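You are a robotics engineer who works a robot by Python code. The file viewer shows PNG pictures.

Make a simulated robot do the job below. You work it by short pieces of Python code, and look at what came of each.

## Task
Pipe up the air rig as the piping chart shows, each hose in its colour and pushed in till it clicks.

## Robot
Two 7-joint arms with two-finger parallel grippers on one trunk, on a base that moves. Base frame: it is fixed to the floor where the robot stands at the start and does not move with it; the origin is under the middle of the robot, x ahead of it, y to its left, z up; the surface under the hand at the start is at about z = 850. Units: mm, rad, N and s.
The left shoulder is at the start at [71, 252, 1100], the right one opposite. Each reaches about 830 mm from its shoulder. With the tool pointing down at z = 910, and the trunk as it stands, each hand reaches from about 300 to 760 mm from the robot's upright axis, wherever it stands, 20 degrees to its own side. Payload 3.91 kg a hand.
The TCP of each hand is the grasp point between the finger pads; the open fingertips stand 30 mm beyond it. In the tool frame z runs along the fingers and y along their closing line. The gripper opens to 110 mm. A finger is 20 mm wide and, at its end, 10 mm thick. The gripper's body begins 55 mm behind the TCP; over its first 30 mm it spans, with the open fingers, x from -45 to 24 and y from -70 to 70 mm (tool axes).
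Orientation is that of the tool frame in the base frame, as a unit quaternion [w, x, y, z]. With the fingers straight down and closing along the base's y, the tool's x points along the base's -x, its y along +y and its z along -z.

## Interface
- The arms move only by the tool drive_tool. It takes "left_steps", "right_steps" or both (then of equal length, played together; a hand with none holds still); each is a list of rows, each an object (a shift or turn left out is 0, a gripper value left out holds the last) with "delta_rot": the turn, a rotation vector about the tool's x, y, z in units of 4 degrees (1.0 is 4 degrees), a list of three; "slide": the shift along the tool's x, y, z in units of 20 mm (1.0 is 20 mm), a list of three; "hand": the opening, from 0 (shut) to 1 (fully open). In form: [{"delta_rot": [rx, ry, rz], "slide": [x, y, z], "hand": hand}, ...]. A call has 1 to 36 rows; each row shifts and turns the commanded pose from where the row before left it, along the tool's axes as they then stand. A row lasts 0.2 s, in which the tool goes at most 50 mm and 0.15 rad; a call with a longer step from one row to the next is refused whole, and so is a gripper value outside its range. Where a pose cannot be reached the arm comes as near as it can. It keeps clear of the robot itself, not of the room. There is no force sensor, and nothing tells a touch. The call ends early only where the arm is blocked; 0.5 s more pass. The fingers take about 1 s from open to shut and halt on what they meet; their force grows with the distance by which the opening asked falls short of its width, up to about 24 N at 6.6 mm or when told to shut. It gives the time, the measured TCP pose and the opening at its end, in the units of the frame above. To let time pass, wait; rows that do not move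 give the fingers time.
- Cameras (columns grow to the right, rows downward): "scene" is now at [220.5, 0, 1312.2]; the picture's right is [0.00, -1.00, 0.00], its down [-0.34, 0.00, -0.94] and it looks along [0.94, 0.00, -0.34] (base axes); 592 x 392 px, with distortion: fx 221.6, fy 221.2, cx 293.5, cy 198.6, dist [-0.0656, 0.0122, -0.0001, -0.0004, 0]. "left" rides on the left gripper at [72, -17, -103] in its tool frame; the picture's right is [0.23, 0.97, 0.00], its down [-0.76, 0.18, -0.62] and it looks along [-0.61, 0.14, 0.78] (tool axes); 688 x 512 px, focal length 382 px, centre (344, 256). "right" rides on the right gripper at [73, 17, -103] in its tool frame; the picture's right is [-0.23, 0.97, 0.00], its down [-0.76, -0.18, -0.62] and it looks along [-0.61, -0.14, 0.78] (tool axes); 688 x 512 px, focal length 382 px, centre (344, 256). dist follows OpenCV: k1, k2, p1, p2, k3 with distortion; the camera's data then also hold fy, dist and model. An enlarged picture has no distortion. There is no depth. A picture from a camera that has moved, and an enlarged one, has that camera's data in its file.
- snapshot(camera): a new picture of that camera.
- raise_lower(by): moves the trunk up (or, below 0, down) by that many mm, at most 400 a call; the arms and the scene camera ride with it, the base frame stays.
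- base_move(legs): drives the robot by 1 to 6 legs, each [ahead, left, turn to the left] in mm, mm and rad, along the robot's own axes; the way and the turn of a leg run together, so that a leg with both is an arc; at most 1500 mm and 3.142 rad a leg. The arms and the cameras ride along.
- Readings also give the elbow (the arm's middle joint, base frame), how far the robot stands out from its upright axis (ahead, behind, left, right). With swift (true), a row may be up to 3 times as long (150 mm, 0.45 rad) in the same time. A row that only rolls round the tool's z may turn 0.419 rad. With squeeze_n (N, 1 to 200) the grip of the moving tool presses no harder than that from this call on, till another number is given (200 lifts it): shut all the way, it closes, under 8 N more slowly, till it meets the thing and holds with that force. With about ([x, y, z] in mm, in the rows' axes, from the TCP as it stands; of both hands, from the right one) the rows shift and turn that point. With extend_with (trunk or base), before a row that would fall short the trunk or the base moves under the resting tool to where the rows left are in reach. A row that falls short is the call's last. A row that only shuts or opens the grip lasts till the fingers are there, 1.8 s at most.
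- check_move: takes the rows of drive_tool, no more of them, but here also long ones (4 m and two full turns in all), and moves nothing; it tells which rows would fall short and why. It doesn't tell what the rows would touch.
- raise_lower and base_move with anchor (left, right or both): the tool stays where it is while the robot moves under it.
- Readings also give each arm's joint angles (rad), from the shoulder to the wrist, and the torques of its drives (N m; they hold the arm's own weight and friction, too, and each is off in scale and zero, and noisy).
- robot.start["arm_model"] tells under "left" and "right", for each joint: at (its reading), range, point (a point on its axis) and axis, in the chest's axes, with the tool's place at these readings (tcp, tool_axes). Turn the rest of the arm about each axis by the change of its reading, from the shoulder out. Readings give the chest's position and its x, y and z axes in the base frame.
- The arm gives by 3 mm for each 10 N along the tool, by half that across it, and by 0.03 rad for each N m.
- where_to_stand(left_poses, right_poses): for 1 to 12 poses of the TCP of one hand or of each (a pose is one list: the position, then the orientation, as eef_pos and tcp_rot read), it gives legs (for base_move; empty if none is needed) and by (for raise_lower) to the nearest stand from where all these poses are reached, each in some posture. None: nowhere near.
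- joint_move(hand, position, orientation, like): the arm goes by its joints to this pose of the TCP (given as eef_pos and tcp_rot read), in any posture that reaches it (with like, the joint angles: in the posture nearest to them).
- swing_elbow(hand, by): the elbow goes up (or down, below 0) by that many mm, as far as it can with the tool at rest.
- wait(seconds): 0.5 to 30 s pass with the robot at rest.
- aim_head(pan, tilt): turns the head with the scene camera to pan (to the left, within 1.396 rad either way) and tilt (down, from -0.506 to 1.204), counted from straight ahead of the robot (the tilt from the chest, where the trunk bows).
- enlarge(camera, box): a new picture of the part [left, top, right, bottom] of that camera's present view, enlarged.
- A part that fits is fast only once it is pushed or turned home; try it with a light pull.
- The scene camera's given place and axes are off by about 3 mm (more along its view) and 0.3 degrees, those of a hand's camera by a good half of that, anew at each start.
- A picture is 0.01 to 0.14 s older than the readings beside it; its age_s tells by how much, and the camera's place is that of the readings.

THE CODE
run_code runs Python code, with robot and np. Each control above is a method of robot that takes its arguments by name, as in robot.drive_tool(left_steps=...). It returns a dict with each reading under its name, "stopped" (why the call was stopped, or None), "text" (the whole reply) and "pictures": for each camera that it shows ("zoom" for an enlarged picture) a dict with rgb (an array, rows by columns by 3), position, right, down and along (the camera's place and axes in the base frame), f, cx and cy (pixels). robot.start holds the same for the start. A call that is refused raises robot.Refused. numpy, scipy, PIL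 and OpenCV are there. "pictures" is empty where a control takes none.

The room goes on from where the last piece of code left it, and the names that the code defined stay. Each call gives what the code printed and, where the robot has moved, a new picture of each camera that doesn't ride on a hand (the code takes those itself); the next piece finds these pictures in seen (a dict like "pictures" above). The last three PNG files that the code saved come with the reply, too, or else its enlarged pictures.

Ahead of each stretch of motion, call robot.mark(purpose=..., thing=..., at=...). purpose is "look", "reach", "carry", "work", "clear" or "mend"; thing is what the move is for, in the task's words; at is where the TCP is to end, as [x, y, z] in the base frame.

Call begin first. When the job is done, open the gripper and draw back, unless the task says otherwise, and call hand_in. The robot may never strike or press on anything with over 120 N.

Request:
begin()

```text
The code runs in /workdir/runs/start0.
t: 0.0
left_eef_pos: [340.7, 133.2, 1251.7]
left_tcp_rot: [0.0, 0.001, 1.0, -0.001]
left_gripper_width: 110.0
left_joint angles: [2.754, 0.546, -1.262, 1.775, 2.335, -2.011, 1.504]
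left_joint torques: [12.16, -1.06, 5.51, -3.72, -0.01, -0.01, -0.02]
left_elbow: [301.7, 400.1, 1294.1]
right_eef_pos: [404.5, -150.4, 1216.8]
right_tcp_rot: [0.0, 0.0, 1.0, 0.0]
right_gripper_width: 109.9
right_joint angles: [2.639, 0.574, -1.311, 1.714, -0.981, 2.011, -1.801]
right_joint torques: [12.92, 0.18, 6.58, -2.71, 0.0, 0.14, -0.17]
right_elbow: [316.2, -406.0, 1259.9]
trunk travel left (down, up): [-365.0, 150.0]
robot x, y, heading: [-1.9, 2.1, 0.004]
stands out: [450.0, 303.0, 472.0, 480.0]
chest position: [53.5, -0.4, 1110.0]
chest axes: [[0.8683, 0.0, -0.4961], [0.0, 1.0, 0.0], [0.4961, 0.0, 0.8683]]
head pan, tilt: [0.0, 0.351]
at 0 s; pictures: scene
```

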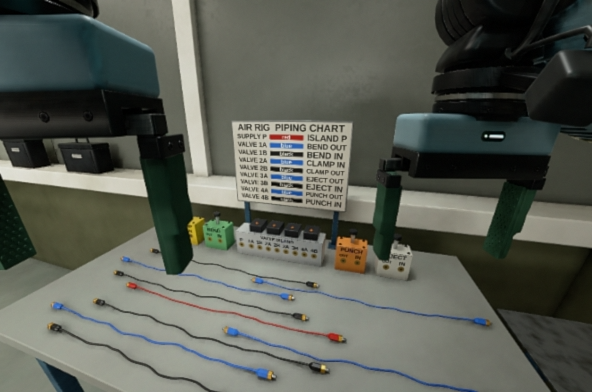

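```python
import json, os
from PIL import Image
print(robot.start.keys())
print(robot.start["arm_model"])
print(robot.start["text"])
def save(p,name):
    Image.fromarray(p["rgb"]).save(name)
def cam(p):
    return {k:(v if k!='rgb' else v.shape) for k,v in p.items()}
r=robot.enlarge(camera="scene",box=[225,112,357,216]); print(cam(r['pictures']['zoom'])); save(r['pictures']['zoom'],'a.png')
r=robot.enlarge(camera="scene",box=[170,200,300,290]); save(r['pictures']['zoom'],'b.png')
r=robot.enlarge(camera="scene",box=[290,200,420,290]); save(r['pictures']['zoom'],'c.png')
print(cam(robot.start['pictures']['scene']))
```

```text
dict_keys(['stopped', 'text', 't', 'left_eef_pos', 'left_tcp_rot', 'left_gripper_width', 'left_joint angles', 'left_joint torques', 'left_elbow', 'right_eef_pos', 'right_tcp_rot', 'right_gripper_width', 'right_joint angles', 'right_joint torques', 'right_elbow', 'trunk travel left (down, up)', 'robot x, y, heading', 'stands out', 'chest position', 'chest axes', 'head pan, tilt', 'pictures', 'arm_model'])
{'left': {'at': [2.75378, 0.54559, -1.26117, 1.775, 2.33612, -2.0101, 1.5043], 'range': [[-1.15192, 2.96706], [-0.40143, 2.56563], [-2.56563, 2.56563], [0.03491, 2.51327], [-2.86234, 2.86234], [-2.00713, 2.00713], [-3.00197, 3.00197]], 'point': [[20.0, 182.0, 0.0], [20.0, 252.0, 0.0], [52.3, 303.8, 79.0], [124.7, 400.3, 280.6], [118.1, 321.8, 346.6], [84.9, 133.3, 430.3], [112.2, 133.2, 382.5]], 'axis': [[0.0, -1.0, 0.0], [-0.9257, 0.0, 0.3782], [-0.3233, -0.5189, -0.7914], [0.9415, -0.2604, -0.2139], [0.1587, 0.9025, -0.4004], [-0.8666, -0.067, -0.4945], [-0.4957, 0.0012, 0.8685]], 'slides': [False, False, False, False, False, False, False], 'tcp': [179.1, 133.1, 265.3], 'tool_axes': [[-0.8685, -0.0005, -0.4957], [0.0002, 1.0, -0.0013], [0.4957, -0.0012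, -0.8685]]}, 'right': {'at': [2.63824, 0.57369, -1.31004, 1.71444, -0.98018, 2.00992, -1.80135], 'range': [[-1.15192, 2.96706], [-0.40143, 2.56563], [-2.56563, 2.56563], [0.03491, 2.51327], [-2.86234, 2.86234], [-2.00713, 2.00713], [-3.00197, 3.00197]], 'point': [[20.0, -182.0, 0.0], [20.0, -252.0, 0.0], [60.4, -306.2, 73.5], [155.6, -408.3, 262.4], [164.7, -334.3, 333.2], [158.2, -150.3, 431.8], [185.5, -150.3, 384.1]], 'axis': [[0.0, -1.0, 0.0], [0.876, 0.0, -0.4823], [0.4051, -0.5427, 0.7358], [-0.9139, -0.2166, 0.3434], [-0.0313, 0.8809, 0.4723], [-0.8451, 0.229, -0.4831], [0.4964, 0.0004, -0.8681]], 'slides': [False, False, False, False, False, False, False], 'tcp': [252.5, -150.2, 266.9], 'tool_axes': [[-0.8681, 0.0005, -0.4964], [0.0002, 1.0, 0.0006], [0.4964, 0.0004, -0.8681]]}}
t: 0.0
left_eef_pos: [340.7, 133.2, 1251.7]
left_tcp_rot: [0.0, 0.001, 1.0, -0.001]
left_gripper_width: 110.0
left_joint angles: [2.754, 0.546, -1.262, 1.775, 2.335, -2.011, 1.504]
left_joint torques: [12.16, -1.06, 5.51, -3.72, -0.01, -0.01, -0.02]
left_elbow: [301.7, 400.1, 1294.1]
right_eef_pos: [404.5, -150.4, 1216.8]
right_tcp_rot: [0.0, 0.0, 1.0, 0.0]
right_gripper_width: 109.9
right_joint angles: [2.639, 0.574, -1.311, 1.714, -0.981, 2.011, -1.801]
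right_joint torques: [12.92, 0.18, 6.58, -2.71, 0.0, 0.14, -0.17]
right_elbow: [316.2, -406.0, 1259.9]
trunk travel left (down, up): [-365.0, 150.0]
robot x, y, heading: [-1.9, 2.1, 0.004]
stands out: [450.0, 303.0, 472.0, 480.0]
chest position: [53.5, -0.4, 1110.0]
chest axes: [[0.8683, 0.0, -0.4961], [0.0, 1.0, 0.0], [0.4961, 0.0, 0.8683]]
head pan, tilt: [0.0, 0.351]
{'position': array([ 220.5,    0. , 1312.2]), 'right': array([ 0., -1.,  0.]), 'down': array([-0.3429,  0.    , -0.9394]), 'along': array([ 0.9394,  0.    , -0.3429]), 'f': 823.2, 'cx': 305.2, 'cy': 327.4, 'age_s': 0.099, 'rgb': (393, 592, 3)}
{'position': array([ 220.5,    0. , 1312.2]), 'right': array([ 0., -1.,  0.]), 'down': array([-0.3429,  0.    , -0.9394]), 'along': array([ 0.9394,  0.    , -0.3429]), 'f': 221.6, 'cx': 293.5, 'cy': 198.6, 'fy': 221.2, 'dist': array([-0.0656,  0.0122, -0.0001, -0.0004,  0.    ]), 'model': 'radial', 'age_s': 0.099, 'rgb': (392, 592, 3)}
at 0 s; pictures: a.png, b.png, c.png
```

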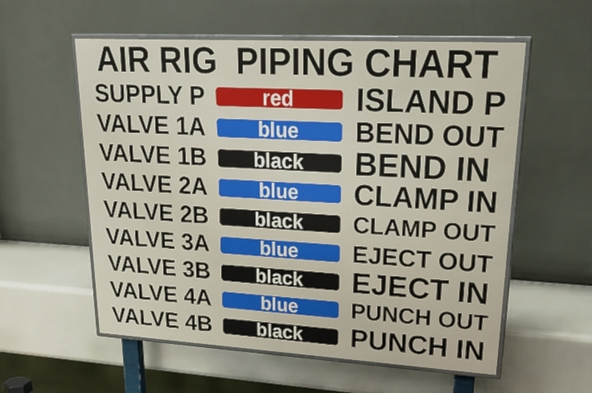

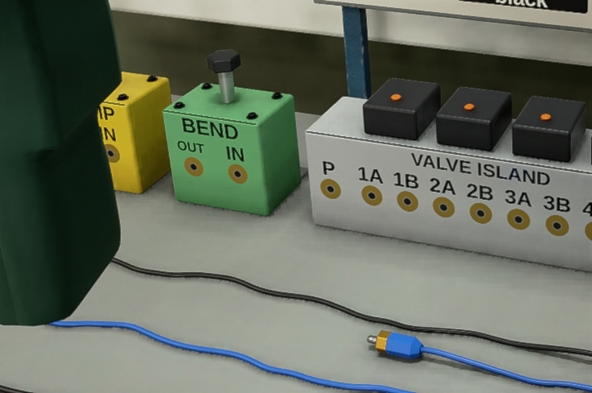

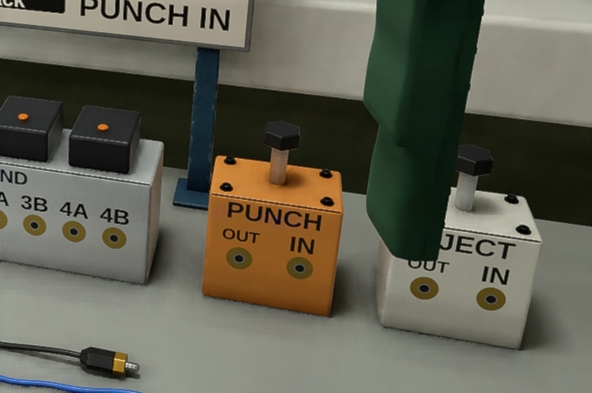

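```python
S0=robot.start['pictures']['scene']
L0=robot.snapshot(camera="left")['pictures']['left']; save(L0,'a.png'); print(cam(L0))
R0=robot.snapshot(camera="right")['pictures']['right']; save(R0,'b.png'); print(cam(R0))
r=robot.enlarge(camera="scene",box=[0,196,296,392]); save(r['pictures']['zoom'],'c.png')
```

```text
{'position': array([ 267.1,  114.8, 1354.7]), 'right': array([-0.2277,  0.9737, -0.0012]), 'down': array([0.7614, 0.1789, 0.6231]), 'along': array([ 0.6069,  0.1409, -0.7821]), 'f': 381.5, 'cx': 344.0, 'cy': 256.0, 'age_s': 0.105, 'rgb': (512, 688, 3)}
{'position': array([ 330.8, -133.6, 1320.3]), 'right': array([ 2.286e-01,  9.735e-01, -1.000e-04]), 'down': array([ 0.7612, -0.1786,  0.6234]), 'along': array([ 0.6069, -0.1427, -0.7819]), 'f': 381.5, 'cx': 344.0, 'cy': 256.0, 'age_s': 0.105, 'rgb': (512, 688, 3)}
at 0 s; pictures: a.png, b.png, c.png
```

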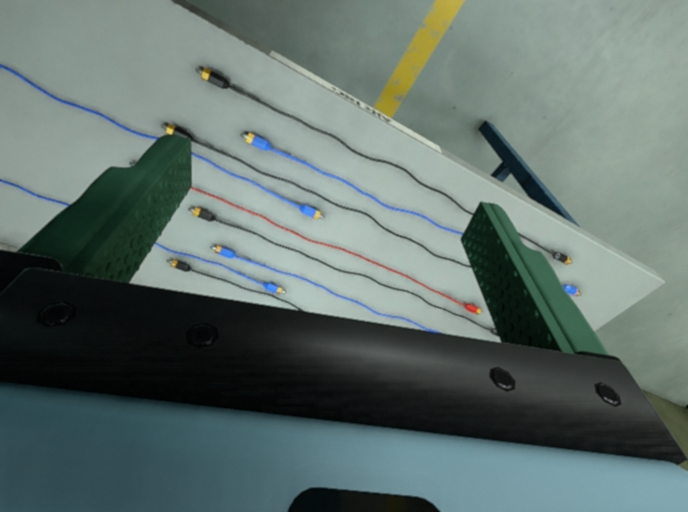

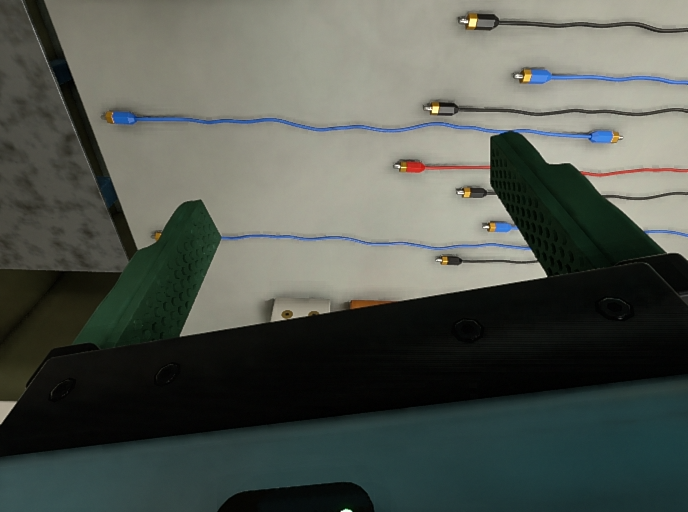

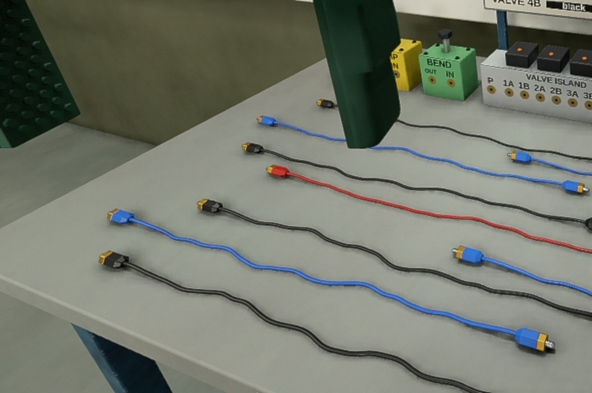

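```python
import cv2
from scipy.spatial.transform import Rotation as Rot
np.set_printoptions(precision=3,suppress=True,linewidth=150)
def ray(p,u,v):
    if 'dist' in p and p.get('dist') is not None:
        K=np.array([[p['f'],0,p['cx']],[0,p.get('fy',p['f']),p['cy']],[0,0,1]])
        x,y=cv2.undistortPointsIter(np.array([[[u,v]]],float),K,np.array(p['dist']),None,None,(3,50,1e-9))[0,0]
    else:
        x=(u-p['cx'])/p['f'];y=(v-p['cy'])/p['f']
    d=np.array(p['along'])+x*np.array(p['right'])+y*np.array(p['down'])
    return np.array(p['position'],float),d/np.linalg.norm(d)
def onz(p,u,v,z):
    o,d=ray(p,u,v); return o+d*(z-o[2])/d[2]
def proj(p,X):
    X=np.atleast_2d(X)-np.array(p['position'])
    c=np.stack([X@p['right'],X@p['down'],X@p['along']],1)
    x=c[:,0]/c[:,2];y=c[:,1]/c[:,2]
    if p.get('dist') is not None:
        k1,k2,p1,p2,k3=p['dist'];r2=x*x+y*y;g=1+k1*r2+k2*r2**2+k3*r2**3
        x,y=x*g+2*p1*x*y+p2*(r2+2*x*x),y*g+p1*(r2+2*y*y)+2*p2*x*y
    return np.squeeze(np.stack([p['f']*x+p['cx'],p.get('fy',p['f'])*y+p['cy']],1))
def tri(obs):
    A=np.zeros((3,3));b=np.zeros(3);rs=[]
    for p,u,v in obs:
        o,d=ray(p,u,v);M=np.eye(3)-np.outer(d,d);A+=M;b+=M@o;rs.append((o,M))
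    X=np.linalg.solve(A,b)
    return X,[round(float(np.linalg.norm(M@(X-o))),2) for o,M in rs]
robot.mark(purpose="look",thing="hoses and air rig",at=[404.5,-150.4,1216.8])
r=robot.aim_head(pan=0.0,tilt=0.8)
print(r['text'])
for uv in [(54,328),(55,306),(100,301),(132,285),(120,273),(125,260),(155,251),(484,322),(403,279),(335,267),(365,272),(320,266),(237,252),(205,247)]:
    print(uv,onz(S0,*uv,850))
```

```text
t: 1.0
left_eef_pos: [340.7, 133.2, 1251.7]
left_tcp_rot: [0.0, 0.001, 1.0, -0.001]
left_gripper_width: 110.0
left_joint angles: [2.754, 0.546, -1.262, 1.775, 2.335, -2.011, 1.504]
left_joint torques: [12.42, -1.04, 5.55, -3.67, -0.02, -0.04, 0.01]
left_elbow: [301.7, 400.1, 1294.1]
right_eef_pos: [404.5, -150.4, 1216.8]
right_tcp_rot: [0.0, 0.0, 1.0, 0.0]
right_gripper_width: 109.9
right_joint angles: [2.639, 0.574, -1.311, 1.714, -0.981, 2.011, -1.801]
right_joint torques: [12.73, 0.29, 6.25, -2.81, -0.05, 0.08, -0.18]
right_elbow: [316.2, -406.0, 1259.9]
trunk travel left (down, up): [-365.0, 150.0]
robot x, y, heading: [-1.9, 2.1, 0.004]
stands out: [450.0, 303.0, 472.0, 480.0]
chest position: [53.5, -0.4, 1110.0]
chest axes: [[0.8683, 0.0, -0.4961], [0.0, 1.0, 0.0], [0.4961, 0.0, 0.8683]]
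head pan, tilt: [0.0, 0.351]
cut short: leg 1
(54, 328) [576.05  576.343 850.   ]
(55, 306) [640.808 642.345 850.   ]
(100, 301) [663.787 531.852 850.   ]
(132, 285) [729.725 484.014 850.   ]
(120, 273) [782.455 561.76  850.   ]
(125, 260) [852.439 595.398 850.   ]
(155, 251) [912.236 519.454 850.   ]
(484, 322) [ 597.534 -469.987  850.   ]
(403, 279) [ 761.838 -337.974  850.   ]
(335, 267) [ 825.496 -137.345  850.   ]
(365, 272) [ 798.291 -229.576  850.   ]
(320, 266) [831.314 -88.228 850.   ]
(237, 252) [912.767 207.799 850.   ]
(205, 247) [944.458 339.266 850.   ]
at 1 s; pictures: scene
```

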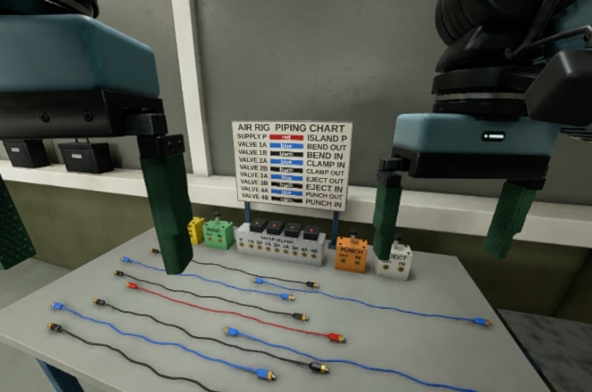

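```python
print(r['stopped'])
pairs=[((345,340),(397,166)),((327,371),(427,107)),((275,378),(516,76)),((308,319),(459,192)),((293,298),(485,227)),((318,285),(439,260)),((223,330),(620,137))]
for a,b in pairs:
    print(tri([(S0,*a),(R0,*b)]))
pairs=[((48,326),(571,262)),((51,305),(581,293)),((275,378),(245,135)),((327,371),(165,127)),((308,319),(190,211)),((293,298),(212,248)),((318,285),(170,262)),((223,330),(323,216)),((127,284),(482,312))]
for a,b in pairs:
    print(tri([(S0,*a),(L0,*b)]))
r=robot.enlarge(camera="scene",box=[296,196,592,392]); save(r['pictures']['zoom'],'c.png')
r=robot.enlarge(camera="left",box=[240,20,480,200]); save(r['pictures']['zoom'],'a.png')
r=robot.enlarge(camera="right",box=[400,0,560,120]); save(r['pictures']['zoom'],'b.png')
```

```text
None
(array([ 564.342, -115.782,  848.288]), [0.32, 0.32])
(array([499.305, -67.869, 843.535]), [1.74, 1.74])
(array([486.469,  35.115, 844.901]), [0.84, 0.84])
(array([625.289, -36.37 , 844.586]), [0.38, 0.38])
(array([698.658,   0.72 , 840.341]), [1.16, 1.16])
(array([740.987, -73.245, 848.564]), [1.33, 1.33])
(array([590.224, 165.785, 847.061]), [0.22, 0.22])
(array([563.853, 563.609, 875.516]), [2.83, 2.83])
(array([624.245, 623.442, 873.518]), [1.96, 1.96])
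(array([474.502,  32.738, 871.211]), [2.2, 2.2])
(array([482.173, -63.209, 880.31 ]), [3.15, 3.15])
(array([603.712, -35.716, 875.666]), [4.13, 4.13])
(array([656.012,  -0.328, 888.196]), [3.58, 3.58])
(array([709.454, -68.669, 880.107]), [1.73, 1.73])
(array([568.238, 154.244, 878.139]), [2.2, 2.2])
(array([707.961, 476.071, 874.26 ]), [1.29, 1.29])
at 1 s; pictures: c.png, a.png, b.png
```

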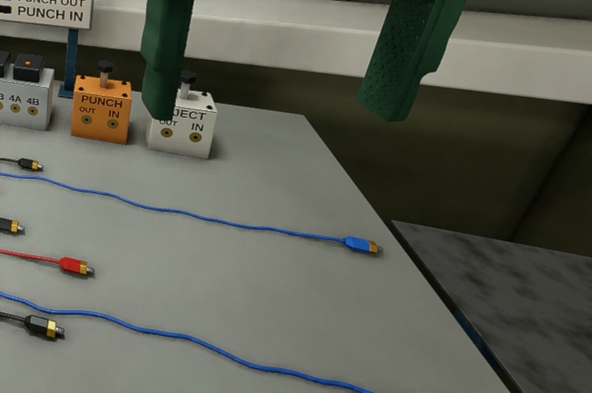

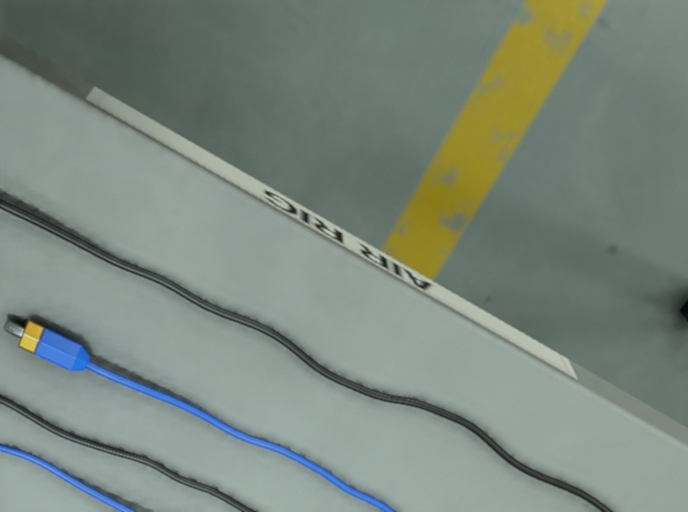

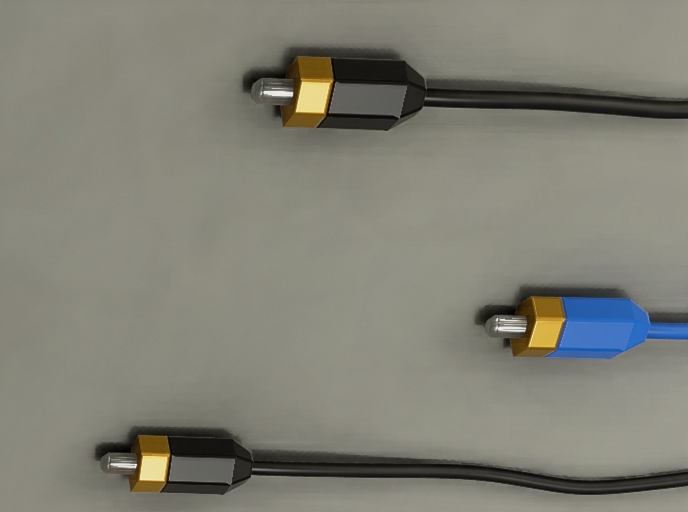

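```python
def zoom(camera,box,name=None):
    p=robot.enlarge(camera=camera,box=[float(b) for b in box])['pictures']['zoom']
    if name: save(p,name)
    return p
for uv in [(175,2),(270,55),(440,155),(662,281),(596,331)]:
    print('edge',uv,onz(L0,*uv,850))
for uv in [(484,122),(575,222)]:
    print('foot',uv,onz(L0,*uv,30))
Z1=zoom('scene',[232,214,330,279],'a.png')
Z2=zoom('scene',[470,165,570,265],'b.png')
Z3=zoom('right',[450,0,515,48],'c.png')
print(cam(Z1),cam(Z2),cam(Z3))
```

```text
edge (175, 2) [351.82  -57.964 850.   ]
edge (270, 55) [380.714  50.141 850.   ]
edge (440, 155) [452.508 295.163 850.   ]
edge (662, 281) [584.63  770.437 850.   ]
edge (596, 331) [730.365 740.901 850.   ]
foot (484, 122) [605.62  690.745  30.   ]
foot (575, 222) [ 900.992 1243.847   30.   ]
{'position': array([ 220.5,    0. , 1312.2]), 'right': array([ 0., -1.,  0.]), 'down': array([-0.343,  0.   , -0.939]), 'along': array([ 0.939,  0.   , -0.343]), 'f': 1313.6, 'cx': 371.0, 'cy': -91.7, 'age_s': 0.098, 'rgb': (393, 592, 3)} {'position': array([ 220.5,    0. , 1312.2]), 'right': array([ 0., -1.,  0.]), 'down': array([-0.343,  0.   , -0.939]), 'along': array([ 0.939,  0.   , -0.343]), 'f': 796.8, 'cx': -577.1, 'cy': 131.4, 'age_s': 0.098, 'rgb': (393, 592, 3)} {'position': array([ 330.8, -133.6, 1320.3]), 'right': array([ 0.229,  0.974, -0.   ]), 'down': array([ 0.761, -0.179,  0.623]), 'along': array([ 0.607, -0.143, -0.782]), 'f': 4037.8, 'cx': -1122.0, 'cy': 2709.7, 'age_s': 0.104, 'rgb': (512, 688, 3)}
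at 1 s; pictures: a.png, b.png, c.png
```

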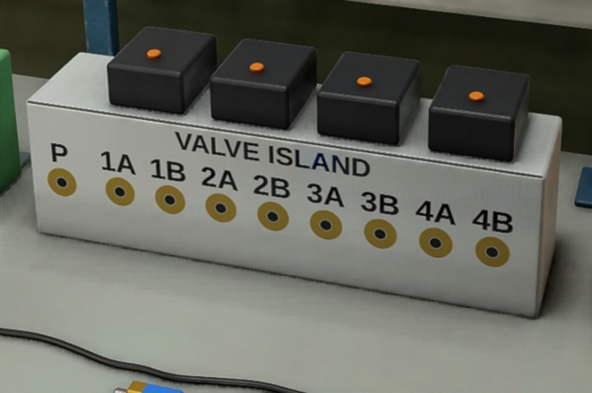

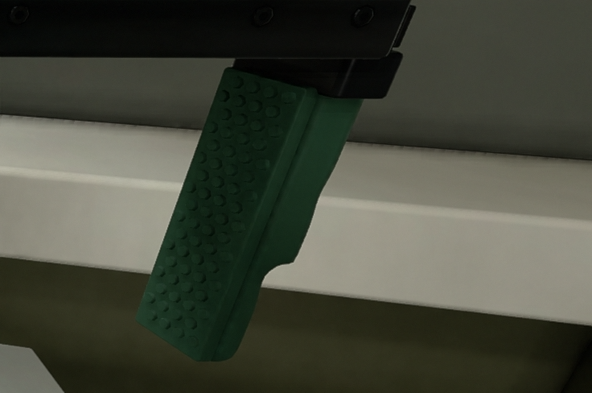

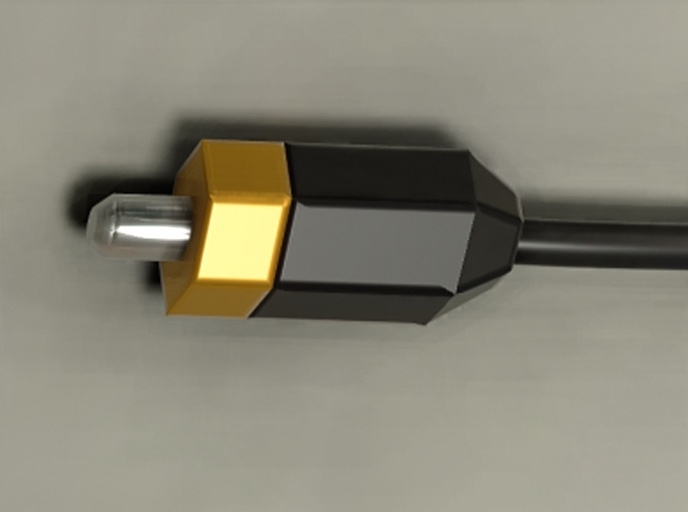

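```python
zt=848
for nm,uv,z in [('top flat',(212,203),16),('',(290,204),16),('',(473,211),16),('',(200,279),16),('',(279,281),16),('',(456,292),16),('side v',(166,314),8),('',(426,323),8),('near v?',(215,192),8),('near low',(203,140),8),('tip',(87,226),8),('hose',(520,243),8)]:
    print(nm,uv,onz(Z3,*uv,zt+z))
a=onz(Z1,38,231,zt);b=onz(Z1,535,317,zt);print(a,b,np.linalg.norm(a-b),np.degrees(np.arctan2(*(a-b)[:2])))
d=(a-b)/np.linalg.norm(a-b);n=np.array([d[1],-d[0],0])
def onplane(p,u,v,P,n):
    o,dd=ray(p,u,v);return o+dd*((P-o)@n)/(dd@n)
pp=[(62,182),(120,191),(170,199),(221,208),(273,216),(326,225),(380,234),(435,242),(492,252)]
P=np.array([onplane(Z1,*uv,a,n) for uv in pp]);print(P,np.linalg.norm(np.diff(P,axis=0),axis=1))
print(onplane(Z1,28,102,a,n),onplane(Z1,544,176,a,n))
```

```text
top flat (212, 203) [412.721 -20.476 864.   ]
 (290, 204) [414.53  -13.137 864.   ]
 (473, 211) [419.171   4.094 864.   ]
 (200, 279) [418.933 -21.796 864.   ]
 (279, 281) [420.87  -14.289 864.   ]
 (456, 292) [425.779   2.55  864.   ]
side v (166, 314) [422.783 -23.23  856.   ]
 (426, 323) [429.519   2.041 856.   ]
near v? (215, 192) [413.281 -18.18  856.   ]
near low (203, 140) [408.591 -19.2   856.   ]
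tip (87, 226) [413.32  -30.554 856.   ]
hose (520, 243) [424.574  11.062 856.   ]
[912.473 205.126 848.   ] [829.065 -91.241 848.   ] 307.8808751519387 15.718315724457133
[[907.114 186.085 886.103]
 [896.756 149.28  886.364]
 [888.033 118.287 886.417]
 [879.33   87.36  885.898]
 [870.633  56.459 886.173]
 [861.962  25.649 885.884]
 [853.315  -5.075 885.707]
 [844.701 -35.682 886.291]
 [835.966 -66.722 885.782]] [38.235 32.198 32.132 32.103 32.008 31.918 31.802 32.25 ]
[911.907 203.115 937.713] [828.814 -92.136 938.376]
at 1 s; pictures: none, as the robot has not moved
```

```python
PHI=np.radians(-15.7)
RW=Rot.from_euler('z',PHI).as_matrix()   # rig frame -> base frame
def W(u,v,z): return RW@np.array([u,v,z],float)
def U(X): return np.asarray(X,float)@RW
def q2R(q): return Rot.from_quat([q[1],q[2],q[3],q[0]]).as_matrix()
def R2q(R):
    x,y,z,w=Rot.from_matrix(R).as_quat(); return [float(w),float(x),float(y),float(z)]
def toolR(yaw_deg,tilt_deg):
    # plug direction = rig u turned left by yaw; fingers lean toward the plug's tip by tilt
    t=np.radians(tilt_deg)
    R=np.array([[-np.cos(t),0,np.sin(t)],[0,1,0],[-np.sin(t),0,-np.cos(t)]])
    return Rot.from_euler('z',PHI+np.radians(yaw_deg)).as_matrix()@R
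AM=robot.start['arm_model']
def fk(side,q):
    m=AM[side];T=np.eye(4);pts=[]
    for i in range(7):
        a=np.array(m['axis'][i]);a/=np.linalg.norm(a);p=np.array(m['point'][i])
        pts.append(T[:3,:3]@p+T[:3,3])
        R=Rot.from_rotvec(a*(q[i]-m['at'][i])).as_matrix()
        E=np.eye(4);E[:3,:3]=R;E[:3,3]=p-R@p;T=T@E
    return T[:3,:3]@np.array(m['tcp'])+T[:3,3],T[:3,:3]@np.array(m['tool_axes']).T,np.array(pts)
CH=np.array(robot.start['chest axes']).T;CP=np.array(robot.start['chest position'])
for s in ['left','right']:
    p,R,pts=fk(s,robot.start[s+'_joint angles']);print(CH@p+CP,CH@pts[3]+CP)
TILT=20
def pose_list(p,R): return [float(x) for x in p]+R2q(R)
print(robot.where_to_stand(left_poses=[pose_list(W(710,295,880),toolR(90,TILT))],right_poses=[pose_list(W(698,-269,880),toolR(-90,TILT))])['text'])
print(robot.where_to_stand(left_poses=[pose_list(W(802,v,908),toolR(0,TILT)) for v in (510,760)],right_poses=[pose_list(W(802,v,908),toolR(0,TILT)) for v in (291,425)])['text'])
print(robot.where_to_stand(left_poses=[pose_list(W(802,v,908),toolR(0,TILT)) for v in (163,259)],right_poses=[pose_list(W(802,v,908),toolR(0,TILT)) for v in (50,-105)])['text'])
print(U(P))
```

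```text
[ 340.93   133.042 1251.415] [ 300.91   400.016 1291.778]
[ 405.368 -151.016 1216.573] [ 318.639 -408.785 1260.79 ]
legs: [[225.0, 0.0, 0.0]]
by: 0.0
legs: [[375.0, 225.0, 0.0]]
by: 100.0
legs: [[225.0, -75.0, 0.0]]
by: 0.0
[[822.916 424.608 886.103]
 [822.904 386.373 886.364]
 [822.894 354.176 886.417]
 [822.884 322.048 885.898]
 [822.873 289.946 886.173]
 [822.863 257.94  885.884]
 [822.853 226.022 885.707]
 [822.843 194.225 886.291]
 [822.833 161.98  885.782]]
at 1 s; pictures: scene
```

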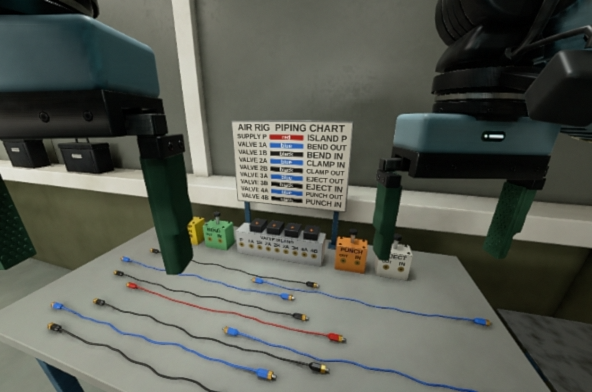

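```python
from scipy.optimize import least_squares
def ik(side,p,R,q0,chp,chR,wreg=0.5):
    rg=np.array(AM[side]['range']);pc=chR.T@(p-chp);Rc=chR.T@R
    def f(q):
        pp,RR,_=fk(side,q)
        return np.r_[pp-pc,200*Rot.from_matrix(RR.T@Rc).as_rotvec(),wreg*(q-q0)]
    s=least_squares(f,np.clip(q0,rg[:,0]+.03,rg[:,1]-.03),bounds=(rg[:,0]+.02,rg[:,1]-.02))
    return s.x,np.linalg.norm(s.fun[:6]),U(chR@fk(side,s.x)[2][3]+chp)
def chest_at(ub,vb,dz=0):
    return W(ub,vb,0)+RW@CP+[0,0,dz],RW@CH
q0={s:np.array(robot.start[s+'_joint angles']) for s in ['left','right']}
def hold(u,v,z,yaw,tilt):   # TCP for plug's grip point
    R=toolR(yaw,tilt);return W(u,v,z)-R[:,2]*24,R
for ub in (100,140):
  for vb,tests in [(100,[('left',710,300,855,90),('right',698,-275,855,-90),('left',808,163,886,0),('right',808,50,886,0),('left',407,680,855,90),('right',410,115,855,-90)]),(450,[('left',747,712,855,90),('right',735,146,855,-90),('left',808,510,886,0),('right',808,425,886,0)])]:
    for s,u,v,z,yaw in tests:
        q,e,el=ik(s,*hold(u,v,z,yaw,20),q0[s],*chest_at(ub,vb))
        print(ub,vb,s,(u,v),q,round(e,2),el.round(0))
```

```text
100 100 left (710, 300) [ 2.194  0.34  -1.897  1.245  1.538 -1.598  2.46 ] 0.0 [ 493.  436. 1124.]
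100 100 right (698, -275) [ 2.143  0.743 -1.793  1.384 -1.777  1.605 -0.921] 0.0 [ 436. -356. 1108.]
100 100 left (808, 163) [ 2.185  0.126 -1.824  0.966  1.518 -1.196  0.883] 0.0 [ 504.  364. 1124.]
100 100 right (808, 50) [ 2.155  0.092 -1.765  0.928 -1.674  1.228 -2.26 ] 0.0 [ 505. -154. 1116.]
100 100 left (407, 680) [ 2.219  1.851 -1.821  2.178  1.141 -1.605  1.915] 0.0 [ 108.  680. 1085.]
100 100 right (410, 115) [ 2.332 -0.111 -1.879  1.913 -1.313  1.504  0.36 ] 0.0 [ 491.  -87. 1170.]
100 450 left (747, 712) [ 2.181  0.378 -1.915  1.071  1.523 -1.56   2.256] 0.0 [ 490.  798. 1119.]
100 450 right (735, 146) [ 2.144  0.509 -1.82   1.174 -1.716  1.599 -0.902] 0.0 [ 476.   61. 1109.]
100 450 left (808, 510) [ 2.185  0.117 -1.825  0.958  1.52  -1.196  0.884] 0.0 [ 504.  712. 1124.]
100 450 right (808, 425) [ 2.153  0.014 -1.775  0.847 -1.655  1.229 -2.265] 0.0 [ 504.  222. 1115.]
140 100 left (710, 300) [ 2.2    0.428 -1.871  1.464  1.516 -1.627  2.594] 0.0 [ 525.  464. 1126.]
140 100 right (698, -275) [ 2.136  0.849 -1.769  1.589 -1.8    1.644 -0.824] 0.0 [ 453. -383. 1105.]
140 100 left (808, 163) [ 2.205  0.229 -1.808  1.233  1.442 -1.225  1.055] 0.0 [ 540.  399. 1131.]
140 100 right (808, 50) [ 2.168  0.198 -1.748  1.203 -1.745  1.265 -2.086] 0.0 [ 542. -189. 1121.]
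140 100 left (407, 680) [ 2.231  1.986 -1.824  2.272  1.114 -1.616  1.869] 0.0 [ 105.  668. 1078.]
140 100 right (410, 115) [ 2.401 -0.174 -1.896  2.    -1.256  1.415  0.465] 0.0 [ 521.  -67. 1190.]
140 450 left (747, 712) [ 2.193  0.492 -1.884  1.326  1.487 -1.593  2.397] 0.0 [ 517.  834. 1122.]
140 450 right (735, 146) [ 2.143  0.621 -1.791  1.411 -1.743  1.639 -0.778] 0.0 [ 499.   28. 1109.]
140 450 left (808, 510) [ 2.205  0.22  -1.809  1.227  1.444 -1.225  1.057] 0.0 [ 541.  746. 1131.]
140 450 right (808, 425) [ 2.17   0.127 -1.757  1.14  -1.73   1.264 -2.078] 0.0 [ 544.  185. 1121.]
at 1 s; pictures: none, as the robot has not moved
```

```python
def leg_to(r,ub,vb,head=PHI):
    x,y,h=r['robot x, y, heading'];d=Rot.from_euler('z',-h).apply(W(ub,vb,0)-[x,y,0])[:2];th=head-h
    if abs(th)>1e-4:
        V=np.array([[np.sin(th),-(1-np.cos(th))],[1-np.cos(th),np.sin(th)]])/th;d=np.linalg.solve(V,d)
    return [float(d[0]),float(d[1]),float(th)]
leg=leg_to({'robot x, y, heading':[0,0,0]},120,100);print(leg)
robot.mark(purpose="reach",thing="blue hose",at=[float(x) for x in W(120,100,0)+RW@np.array([404.5,-150.4,1216.8])])
st=robot.base_move(legs=[leg]);print(st['text']);print(st['pictures'].keys())
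```

```text
[132.94904183724506, 82.93250445378804, -0.27401669256310973]
t: 3.0
left_eef_pos: [502.3, 100.1, 1252.1]
left_tcp_rot: [0.0, 0.136, 0.991, -0.001]
left_gripper_width: 110.0
left_joint angles: [2.754, 0.546, -1.262, 1.775, 2.335, -2.011, 1.504]
left_joint torques: [12.18, -0.84, 5.47, -3.6, -0.02, -0.04, -0.01]
left_elbow: [537.0, 367.4, 1290.1]
right_eef_pos: [489.3, -190.6, 1217.6]
right_tcp_rot: [0.0, 0.136, 0.991, 0.0]
right_gripper_width: 109.9
right_joint angles: [2.639, 0.574, -1.311, 1.714, -0.981, 2.011, -1.801]
right_joint torques: [12.48, 0.13, 6.46, -2.99, -0.02, 0.1, -0.15]
right_elbow: [337.2, -414.8, 1261.0]
trunk travel left (down, up): [-365.0, 150.0]
robot x, y, heading: [141.7, 63.5, -0.27]
stands out: [450.0, 303.0, 472.0, 481.0]
chest position: [189.9, 48.4, 1109.3]
chest axes: [[0.8365, -0.2334, -0.4958], [0.2689, 0.9632, 0.0002], [0.4775, -0.1335, 0.8685]]
head pan, tilt: [0.0, 0.349]
dict_keys([])
at 3 s; pictures: scene
```

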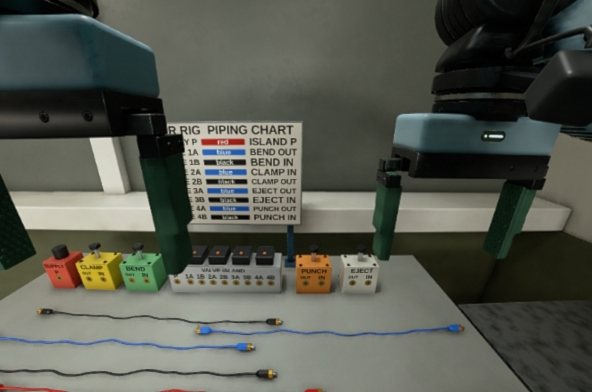

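```python
S1=seen['scene']
ZA=zoom('scene',[38,228,170,302],'a.png')
ZB=zoom('scene',[168,228,288,302],'b.png')
ZC=zoom('scene',[286,234,388,302],'c.png')
print(cam(ZA))
```

```text
{'position': array([ 351.9,    4.1, 1312.3]), 'right': array([-0.269, -0.963, -0.   ]), 'down': array([-0.33 ,  0.092, -0.94 ]), 'along': array([ 0.905, -0.253, -0.342]), 'f': 869.7, 'cx': 1086.6, 'cy': -83.4, 'age_s': 0.086, 'rgb': (393, 592, 3)}
at 3 s; pictures: a.png, b.png, c.png
```

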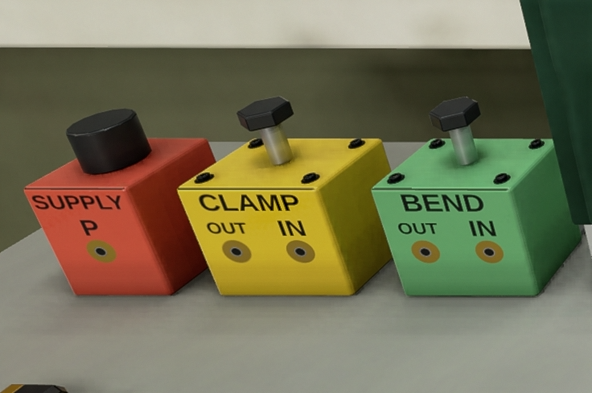

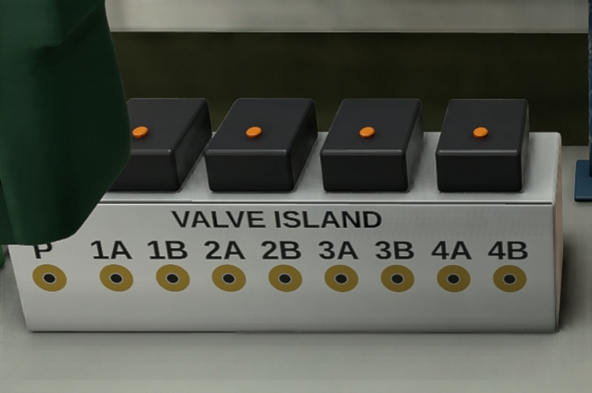

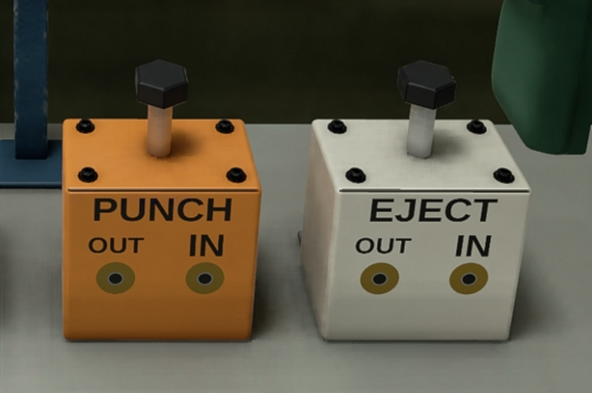

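```python
def dark_centre(p,u,v,rad=8):
    g=p['rgb'].astype(float).max(2);u=int(round(u));v=int(round(v))
    w=g[v-rad:v+rad+1,u-rad:u+rad+1];lo=np.percentile(w,3);hi=np.median(w)
    m=(w<(lo+0.5*(hi-lo))).astype(np.uint8)
    n,lab,stt,cen=cv2.connectedComponentsWithStats(m)
    k=1+np.argmin(np.linalg.norm(cen[1:]-rad,axis=1))
    return cen[k]+[u-rad,v-rad]
isl=['P','1A','1B','2A','2B','3A','3B','4A','4B']
ppB=[(50,278),(116,278),(172,278),(229,278),(285,278),(341,279),(397,279),(454,279),(510,279)]
for n_,a_,b_ in zip(isl,pp,ppB):
    X,e=tri([(Z1,*dark_centre(Z1,*a_)),(ZB,*dark_centre(ZB,*b_))]);print(n_,U(X),e)
for nm,p,uv in [('isl',ZB,(30,331)),('isl',ZB,(555,332)),('pun',ZC,(66,340)),('ej',ZC,(508,341)),('sup',ZA,(78,295)),('bend',ZA,(535,295))]:
    print(nm,U(onz(p,*uv,848)))
nrm=W(1,0,0)
PORT={}
for n_,b_ in zip(isl,ppB): PORT[n_]=U(onplane(ZB,*dark_centre(ZB,*b_),W(823,0,0),nrm))
for n_,p,uv in [('SUP',ZA,(101,251)),('CO',ZA,(236,251)),('CI',ZA,(300,251)),('BO',ZA,(425,252)),('BI',ZA,(489,252)),('PO',ZC,(115,278)),('PI',ZC,(205,278)),('EO',ZC,(379,279)),('EI',ZC,(469,279))]:
    PORT[n_]=U(onplane(p,*dark_centre(p,*uv),W(823,0,0),nrm))
for k,v in PORT.items(): print(k,v)
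ZL=zoom('scene',[180,310,240,350],'a.png');ZR=zoom('scene',[420,310,480,350],'b.png')
```

```text
P [835.895 432.965 877.02 ] [0.15, 0.15]
1A [835.071 393.41  877.574] [0.07, 0.07]
1B [835.231 360.624 877.492] [0.01, 0.01]
2A [835.666 328.041 877.007] [0.0, 0.0]
2B [835.177 295.    877.414] [0.01, 0.01]
3A [835.161 262.216 877.342] [0.11, 0.11]
3B [834.679 229.329 877.746] [0.21, 0.21]
4A [835.264 196.706 877.239] [0.17, 0.17]
4B [834.903 163.914 877.525] [0.25, 0.25]
isl [824.925 443.989 848.   ]
isl [824.628 136.905 848.   ]
pun [824.444  91.167 848.   ]
ej [ 824.125 -130.621  848.   ]
sup [825.142 817.175 848.   ]
bend [825.65  492.216 848.   ]
P [823.    424.481 888.303]
1A [823.    386.342 888.127]
1B [823.   354.21 888.18]
2A [823.    322.223 888.078]
2B [823.    290.196 888.06 ]
3A [823.    258.118 888.001]
3B [823.    226.058 888.025]
4A [823.    194.133 888.028]
4B [823.    162.126 888.046]
SUP [823.    783.324 888.522]
CO [823.    689.246 888.497]
CI [823.    644.883 888.507]
BO [823.    558.159 888.319]
BI [823.    513.826 888.286]
PO [823.     67.402 887.749]
PI [823.     23.473 887.757]
EO [823.    -62.078 887.711]
EI [ 823.    -105.808  887.737]
at 3 s; pictures: a.png, b.png
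```

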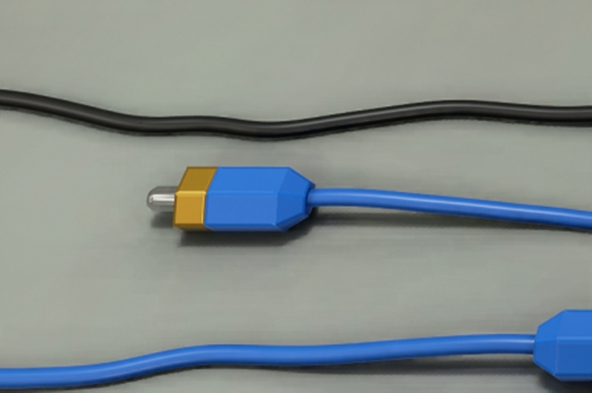

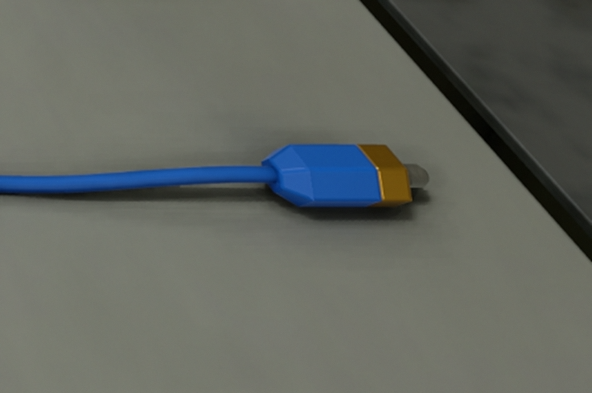

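```python
from scipy.interpolate import PchipInterpolator
from scipy.spatial.transform import Slerp
SIDES=['left','right']
TILT=15;DG=26.8;GB=14.5   # lean, TCP-to-plug-axis distance, grip point behind the collar face
def cur(s): return np.array(st[s+'_eef_pos'],float),q2R(st[s+'_tcp_rot'])
def hold(G,yaw=0,tilt=None):
    R=toolR(yaw,TILT if tilt is None else tilt);return W(*G)-R[:,2]*DG,R
def curve(p0,R0,way,n,rotspan=(0,1),ease=True):
    # way: list of (p,R); smooth curve through the points, turn spread over the way
    Ps=np.array([p0]+[w[0] for w in way]);Rs=[R0]+[w[1] for w in way]
    seg=np.array([max(np.linalg.norm(Ps[i+1]-Ps[i]),200*Rot.from_matrix(Rs[i].T@Rs[i+1]).magnitude(),1e-3) for i in range(len(way))])
    s=np.r_[0,np.cumsum(seg)]/seg.sum()
    t=np.arange(1,n+1)/n
    if ease: t=0.5*t+0.5*(3*t**2-2*t**3)
    t=np.clip(t,0,1);s[-1]=1
    pos=PchipInterpolator(s,Ps)(t) if len(way)>1 else Ps[0]+np.outer(t,Ps[1]-Ps[0])
    rot=Slerp(s,Rot.from_matrix(np.array(Rs)))(t).as_matrix()
    return list(zip(pos,rot))
def to_rows(p0,R0,poses,hand=None):
    rows=[];p,R=p0,R0
    for i,(pn,Rn) in enumerate(poses):
        row={'slide':[float(x) for x in R.T@(pn-p)/20],'delta_rot':[float(x) for x in np.degrees(Rot.from_matrix(R.T@Rn).as_rotvec())/4]}
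        if hand is not None:
            h=hand[i] if isinstance(hand,(list,np.ndarray)) else hand
            if h is not None: row['hand']=float(h)
        rows.append(row);p,R=pn,Rn
    return rows
CMD={s:cur(s) for s in SIDES}
def plan(ways,hands={},vmax=42,wmax=0.135,nmin=2,start=None):
    start=start or CMD
    for n in range(nmin,37):
        out={};ok=True
        for s,way in ways.items():
            ps=curve(*start[s],way,n);rows=to_rows(*start[s],ps,hands.get(s))
            if max(np.linalg.norm(r['slide'])*20 for r in rows)>vmax or max(np.radians(np.linalg.norm(r['delta_rot'])*4) for r in rows)>wmax: ok=False;break
            out[s+'_steps']=rows
        if ok: return out
    raise Exception('too long')
def show(r=None):
    r=r or st
    for s in SIDES:
        p,R=np.array(r[s+'_eef_pos']),q2R(r[s+'_tcp_rot'])
        print(s,'G',U(p+R[:,2]*DG).round(1),'err',U(p-CMD[s][0]).round(2),U(Rot.from_matrix(R@CMD[s][1].T).as_rotvec()*57.3).round(2),'w',r[s+'_gripper_width'],'q',np.round(r[s+'_joint angles'],2))
    print('t',r['t'],'stopped',r['stopped'])
def go(ways,hands={},check=False,**kw):
    global st
    extra={k:kw.pop(k) for k in ['squeeze_n'] if k in kw}
    rows=plan(ways,hands,**kw)
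    if check:
        print(len(list(rows.values())[0]),'rows:',robot.check_move(**rows)['text']);return
    st=robot.drive_tool(**rows,**extra)
    for s,w in ways.items(): CMD[s]=w[-1]
    show()
ZT=848
def plug_guess(p,tip,back,z=None):
    z=ZT+6.5 if z is None else z
    a=U(onz(p,*tip,z));b=U(onz(p,*back,z));d=(a-b)/np.linalg.norm(a-b)
    return b+d*(32-GB),np.degrees(np.arctan2(d[1],d[0])),np.linalg.norm(a-b)
gl=plug_guess(ZL,(147,199),(312,197));gr=plug_guess(ZR,(429,177),(268,174));print(gl,gr)
print('hose A',U(onz(ZL,240,130,ZT+2)),'hose C',U(onz(ZL,240,353,ZT+2)))
HOV=70
ways={'left':[hold(gl[0]+[0,0,HOV],gl[1])],'right':[hold(gr[0]+[0,0,HOV],gr[1])]}
go(ways,{'left':0.27,'right':0.27},check=True)
```

```text
(array([699.551, 307.67 , 854.5  ]), np.float64(90.85049239449582), np.float64(42.064592289081475)) (array([ 699.728, -281.591,  854.5  ]), np.float64(-91.08206963529415), np.float64(42.284752618134675))
hose A [722.859 318.426 850.   ] hose C [662.823 294.633 850.   ]
15 rows: every row is in reach
at 3 s; pictures: scene
```

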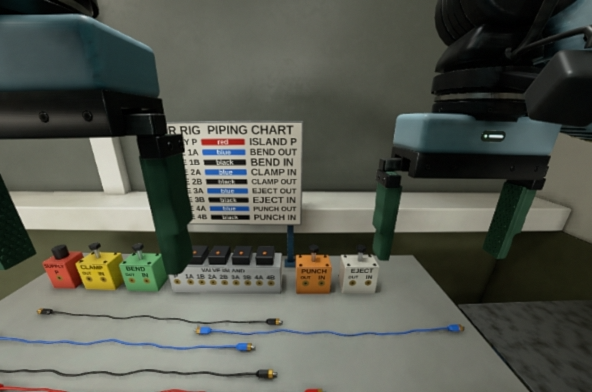

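```python
def snap(c,name=None):
    p=robot.snapshot(camera=c)['pictures'][c]
    if name: save(p,name)
    return p
L1=snap('left');R1=snap('right');st1=st
robot.mark(purpose="reach",thing="blue hose, both plugs",at=[float(x) for x in hold(gl[0],gl[1])[0]])
go(ways,{'left':0.27,'right':0.27})
L2=snap('left','a.png');R2=snap('right','b.png');st2=st
```

```text
left G [700.6 307.5 924.7] err [ 1.16 -0.18  0.21] [0.05 0.13 0.2 ] w 29.5 q [ 2.33  0.46 -1.85  1.42  1.66 -1.65  2.5 ]
right G [ 699.8 -282.   922.3] err [ 0.11 -0.5  -2.19] [0.11 0.23 0.35] w 30.1 q [ 2.32  0.82 -1.83  1.45 -1.61  1.65 -0.95]
t 6.4 stopped None
at 6 s; pictures: scene, a.png, b.png
```

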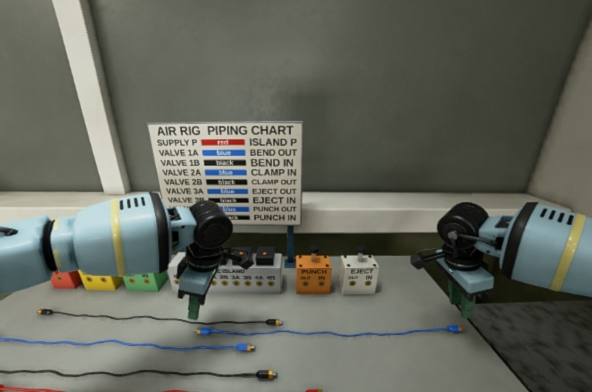

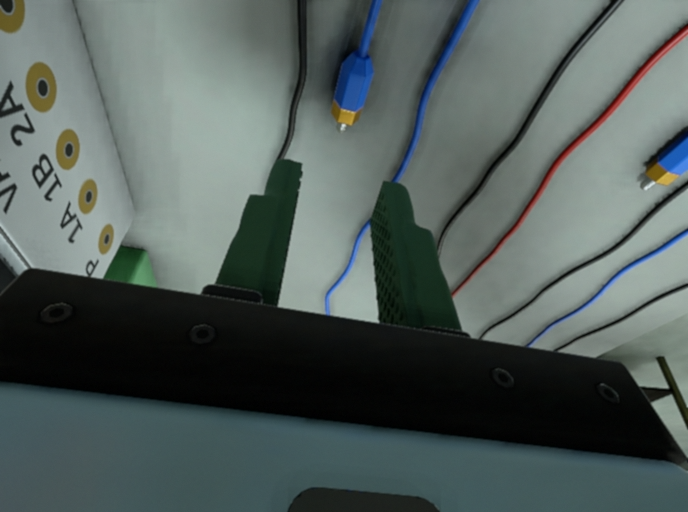

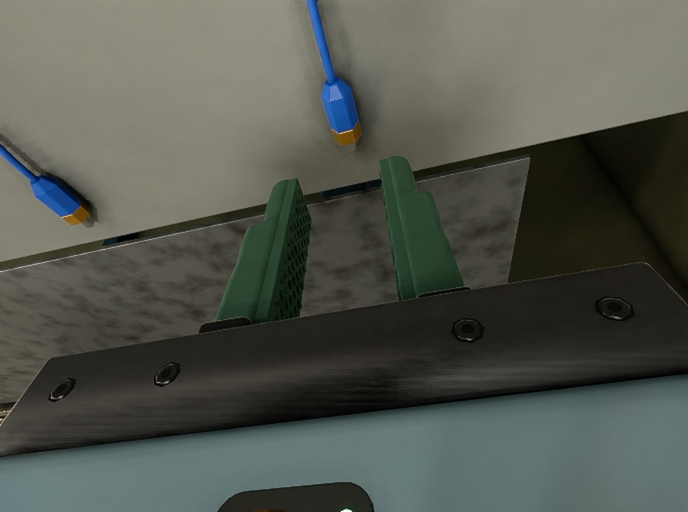

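```python
ZL2=zoom('left',[275,30,435,150],'a.png');ZR2=zoom('right',[262,55,422,175],'b.png')
ZF=zoom('right',[255,130,435,265],'c.png')
print(cam(ZL2),cam(ZR2));print(robot.snapshot(camera='left')['text'])
```

```text
{'position': array([ 748.6,    1.4, 1030.4]), 'right': array([-0.998,  0.034, -0.059]), 'down': array([-0.027,  0.598,  0.801]), 'along': array([ 0.062,  0.801, -0.596]), 'f': 1627.6, 'cx': 297.1, 'cy': 964.3, 'age_s': 0.093, 'rgb': (512, 688, 3)} {'position': array([ 644. , -365.2, 1030.3]), 'right': array([ 0.872, -0.487,  0.055]), 'down': array([-0.332, -0.503,  0.798]), 'along': array([-0.361, -0.714, -0.6  ]), 'f': 1627.6, 'cx': 352.5, 'cy': 857.6, 'age_s': 0.094, 'rgb': (512, 688, 3)}
taken
at 6 s; pictures: a.png, b.png, c.png
```

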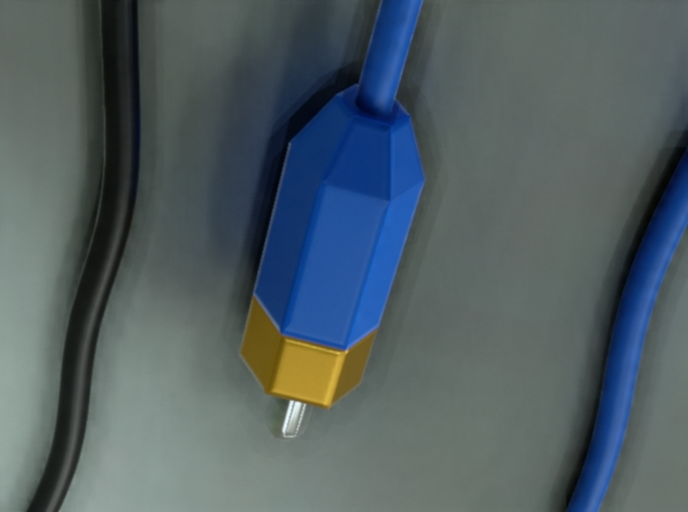

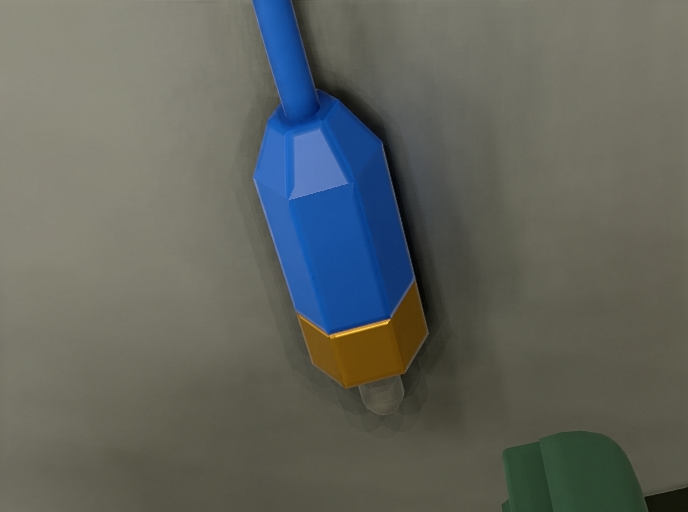

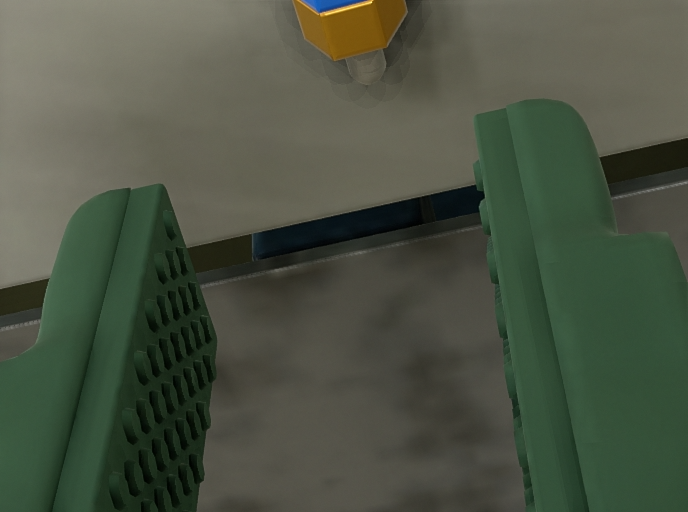

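```python
def plugR(yaw,pitch,roll):  # rig-frame rotation, x along plug
    return Rot.from_euler('ZYX',[yaw,-pitch,roll],degrees=True).as_matrix()
def hexpt(k,a,r): 
    return np.array([a,r*np.cos(np.radians(60*k)),r*np.sin(np.radians(60*k))])
# k=0: +y(left of the plug), 1,2: top, 3: right.  In the hand picture tool +y is to the right
ptsL={(3,2):(290,145),(2,2):(327,181),(1,2):(389,199),(0,2):(423,181),(3,1):(254,296),(2,1):(282,334),(1,1):(347,348),(0,1):(379,328),(3,0):(240,352),(2,0):(269,394),(1,0):(329,408),(0,0):(362,383)}
ptsR={(3,2):(254,180),(2,2):(289,199),(1,2):(351,183),(0,2):(383,143),(3,1):(297,315),(2,1):(329,336),(1,1):(390,320),(0,1):(414,281),(3,0):(312,363),(2,0):(344,388),(1,0):(404,373),(0,0):(428,334)}
for p,pts,g in [(ZL2,ptsL,gl),(ZR2,ptsR,gr)]:
    def f(x):
        R=plugR(x[3],0,x[4]);A=[0,-x[5],-26]
        X=np.array([RW@(x[:3]+R@hexpt(k,A[j],x[6])) for (k,j) in pts])
        return (proj(p,X)-np.array(list(pts.values()))).ravel()
    s=least_squares(f,np.r_[g[0],g[1],0,8,7.5]);print(s.x,np.std(s.fun))
# fingertip corners
p,R=cur('right')
for y in (15.05,-15.05):
    for x in (10,-10): print(x,y,proj(ZF,p+R@np.array([x,y,30])))
for n_ in isl: print(n_,proj(L2,W(*PORT[n_])))
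```

```text
[702.654 317.199 856.453  90.162  -0.678   7.813   7.398] 1.6360109800676463
[ 701.028 -301.72   856.499  -89.689   -1.462    7.675    7.46 ] 1.0506147420944922
10 15.05 [464.067 128.195]
-10 15.05 [496.696 296.306]
10 -15.05 [175.051 190.684]
-10 -15.05 [228.618 349.614]
P [117.963 243.73 ]
1A [102.39  202.809]
1B [ 85.21  158.438]
2A [ 62.944 100.257]
2B [32.317 20.665]
3A [-12.171 -95.207]
3B [ -82.924 -278.814]
4A [-211.515 -612.745]
4B [ -522.113 -1419.034]
at 6 s; pictures: none, as the robot has not moved
```

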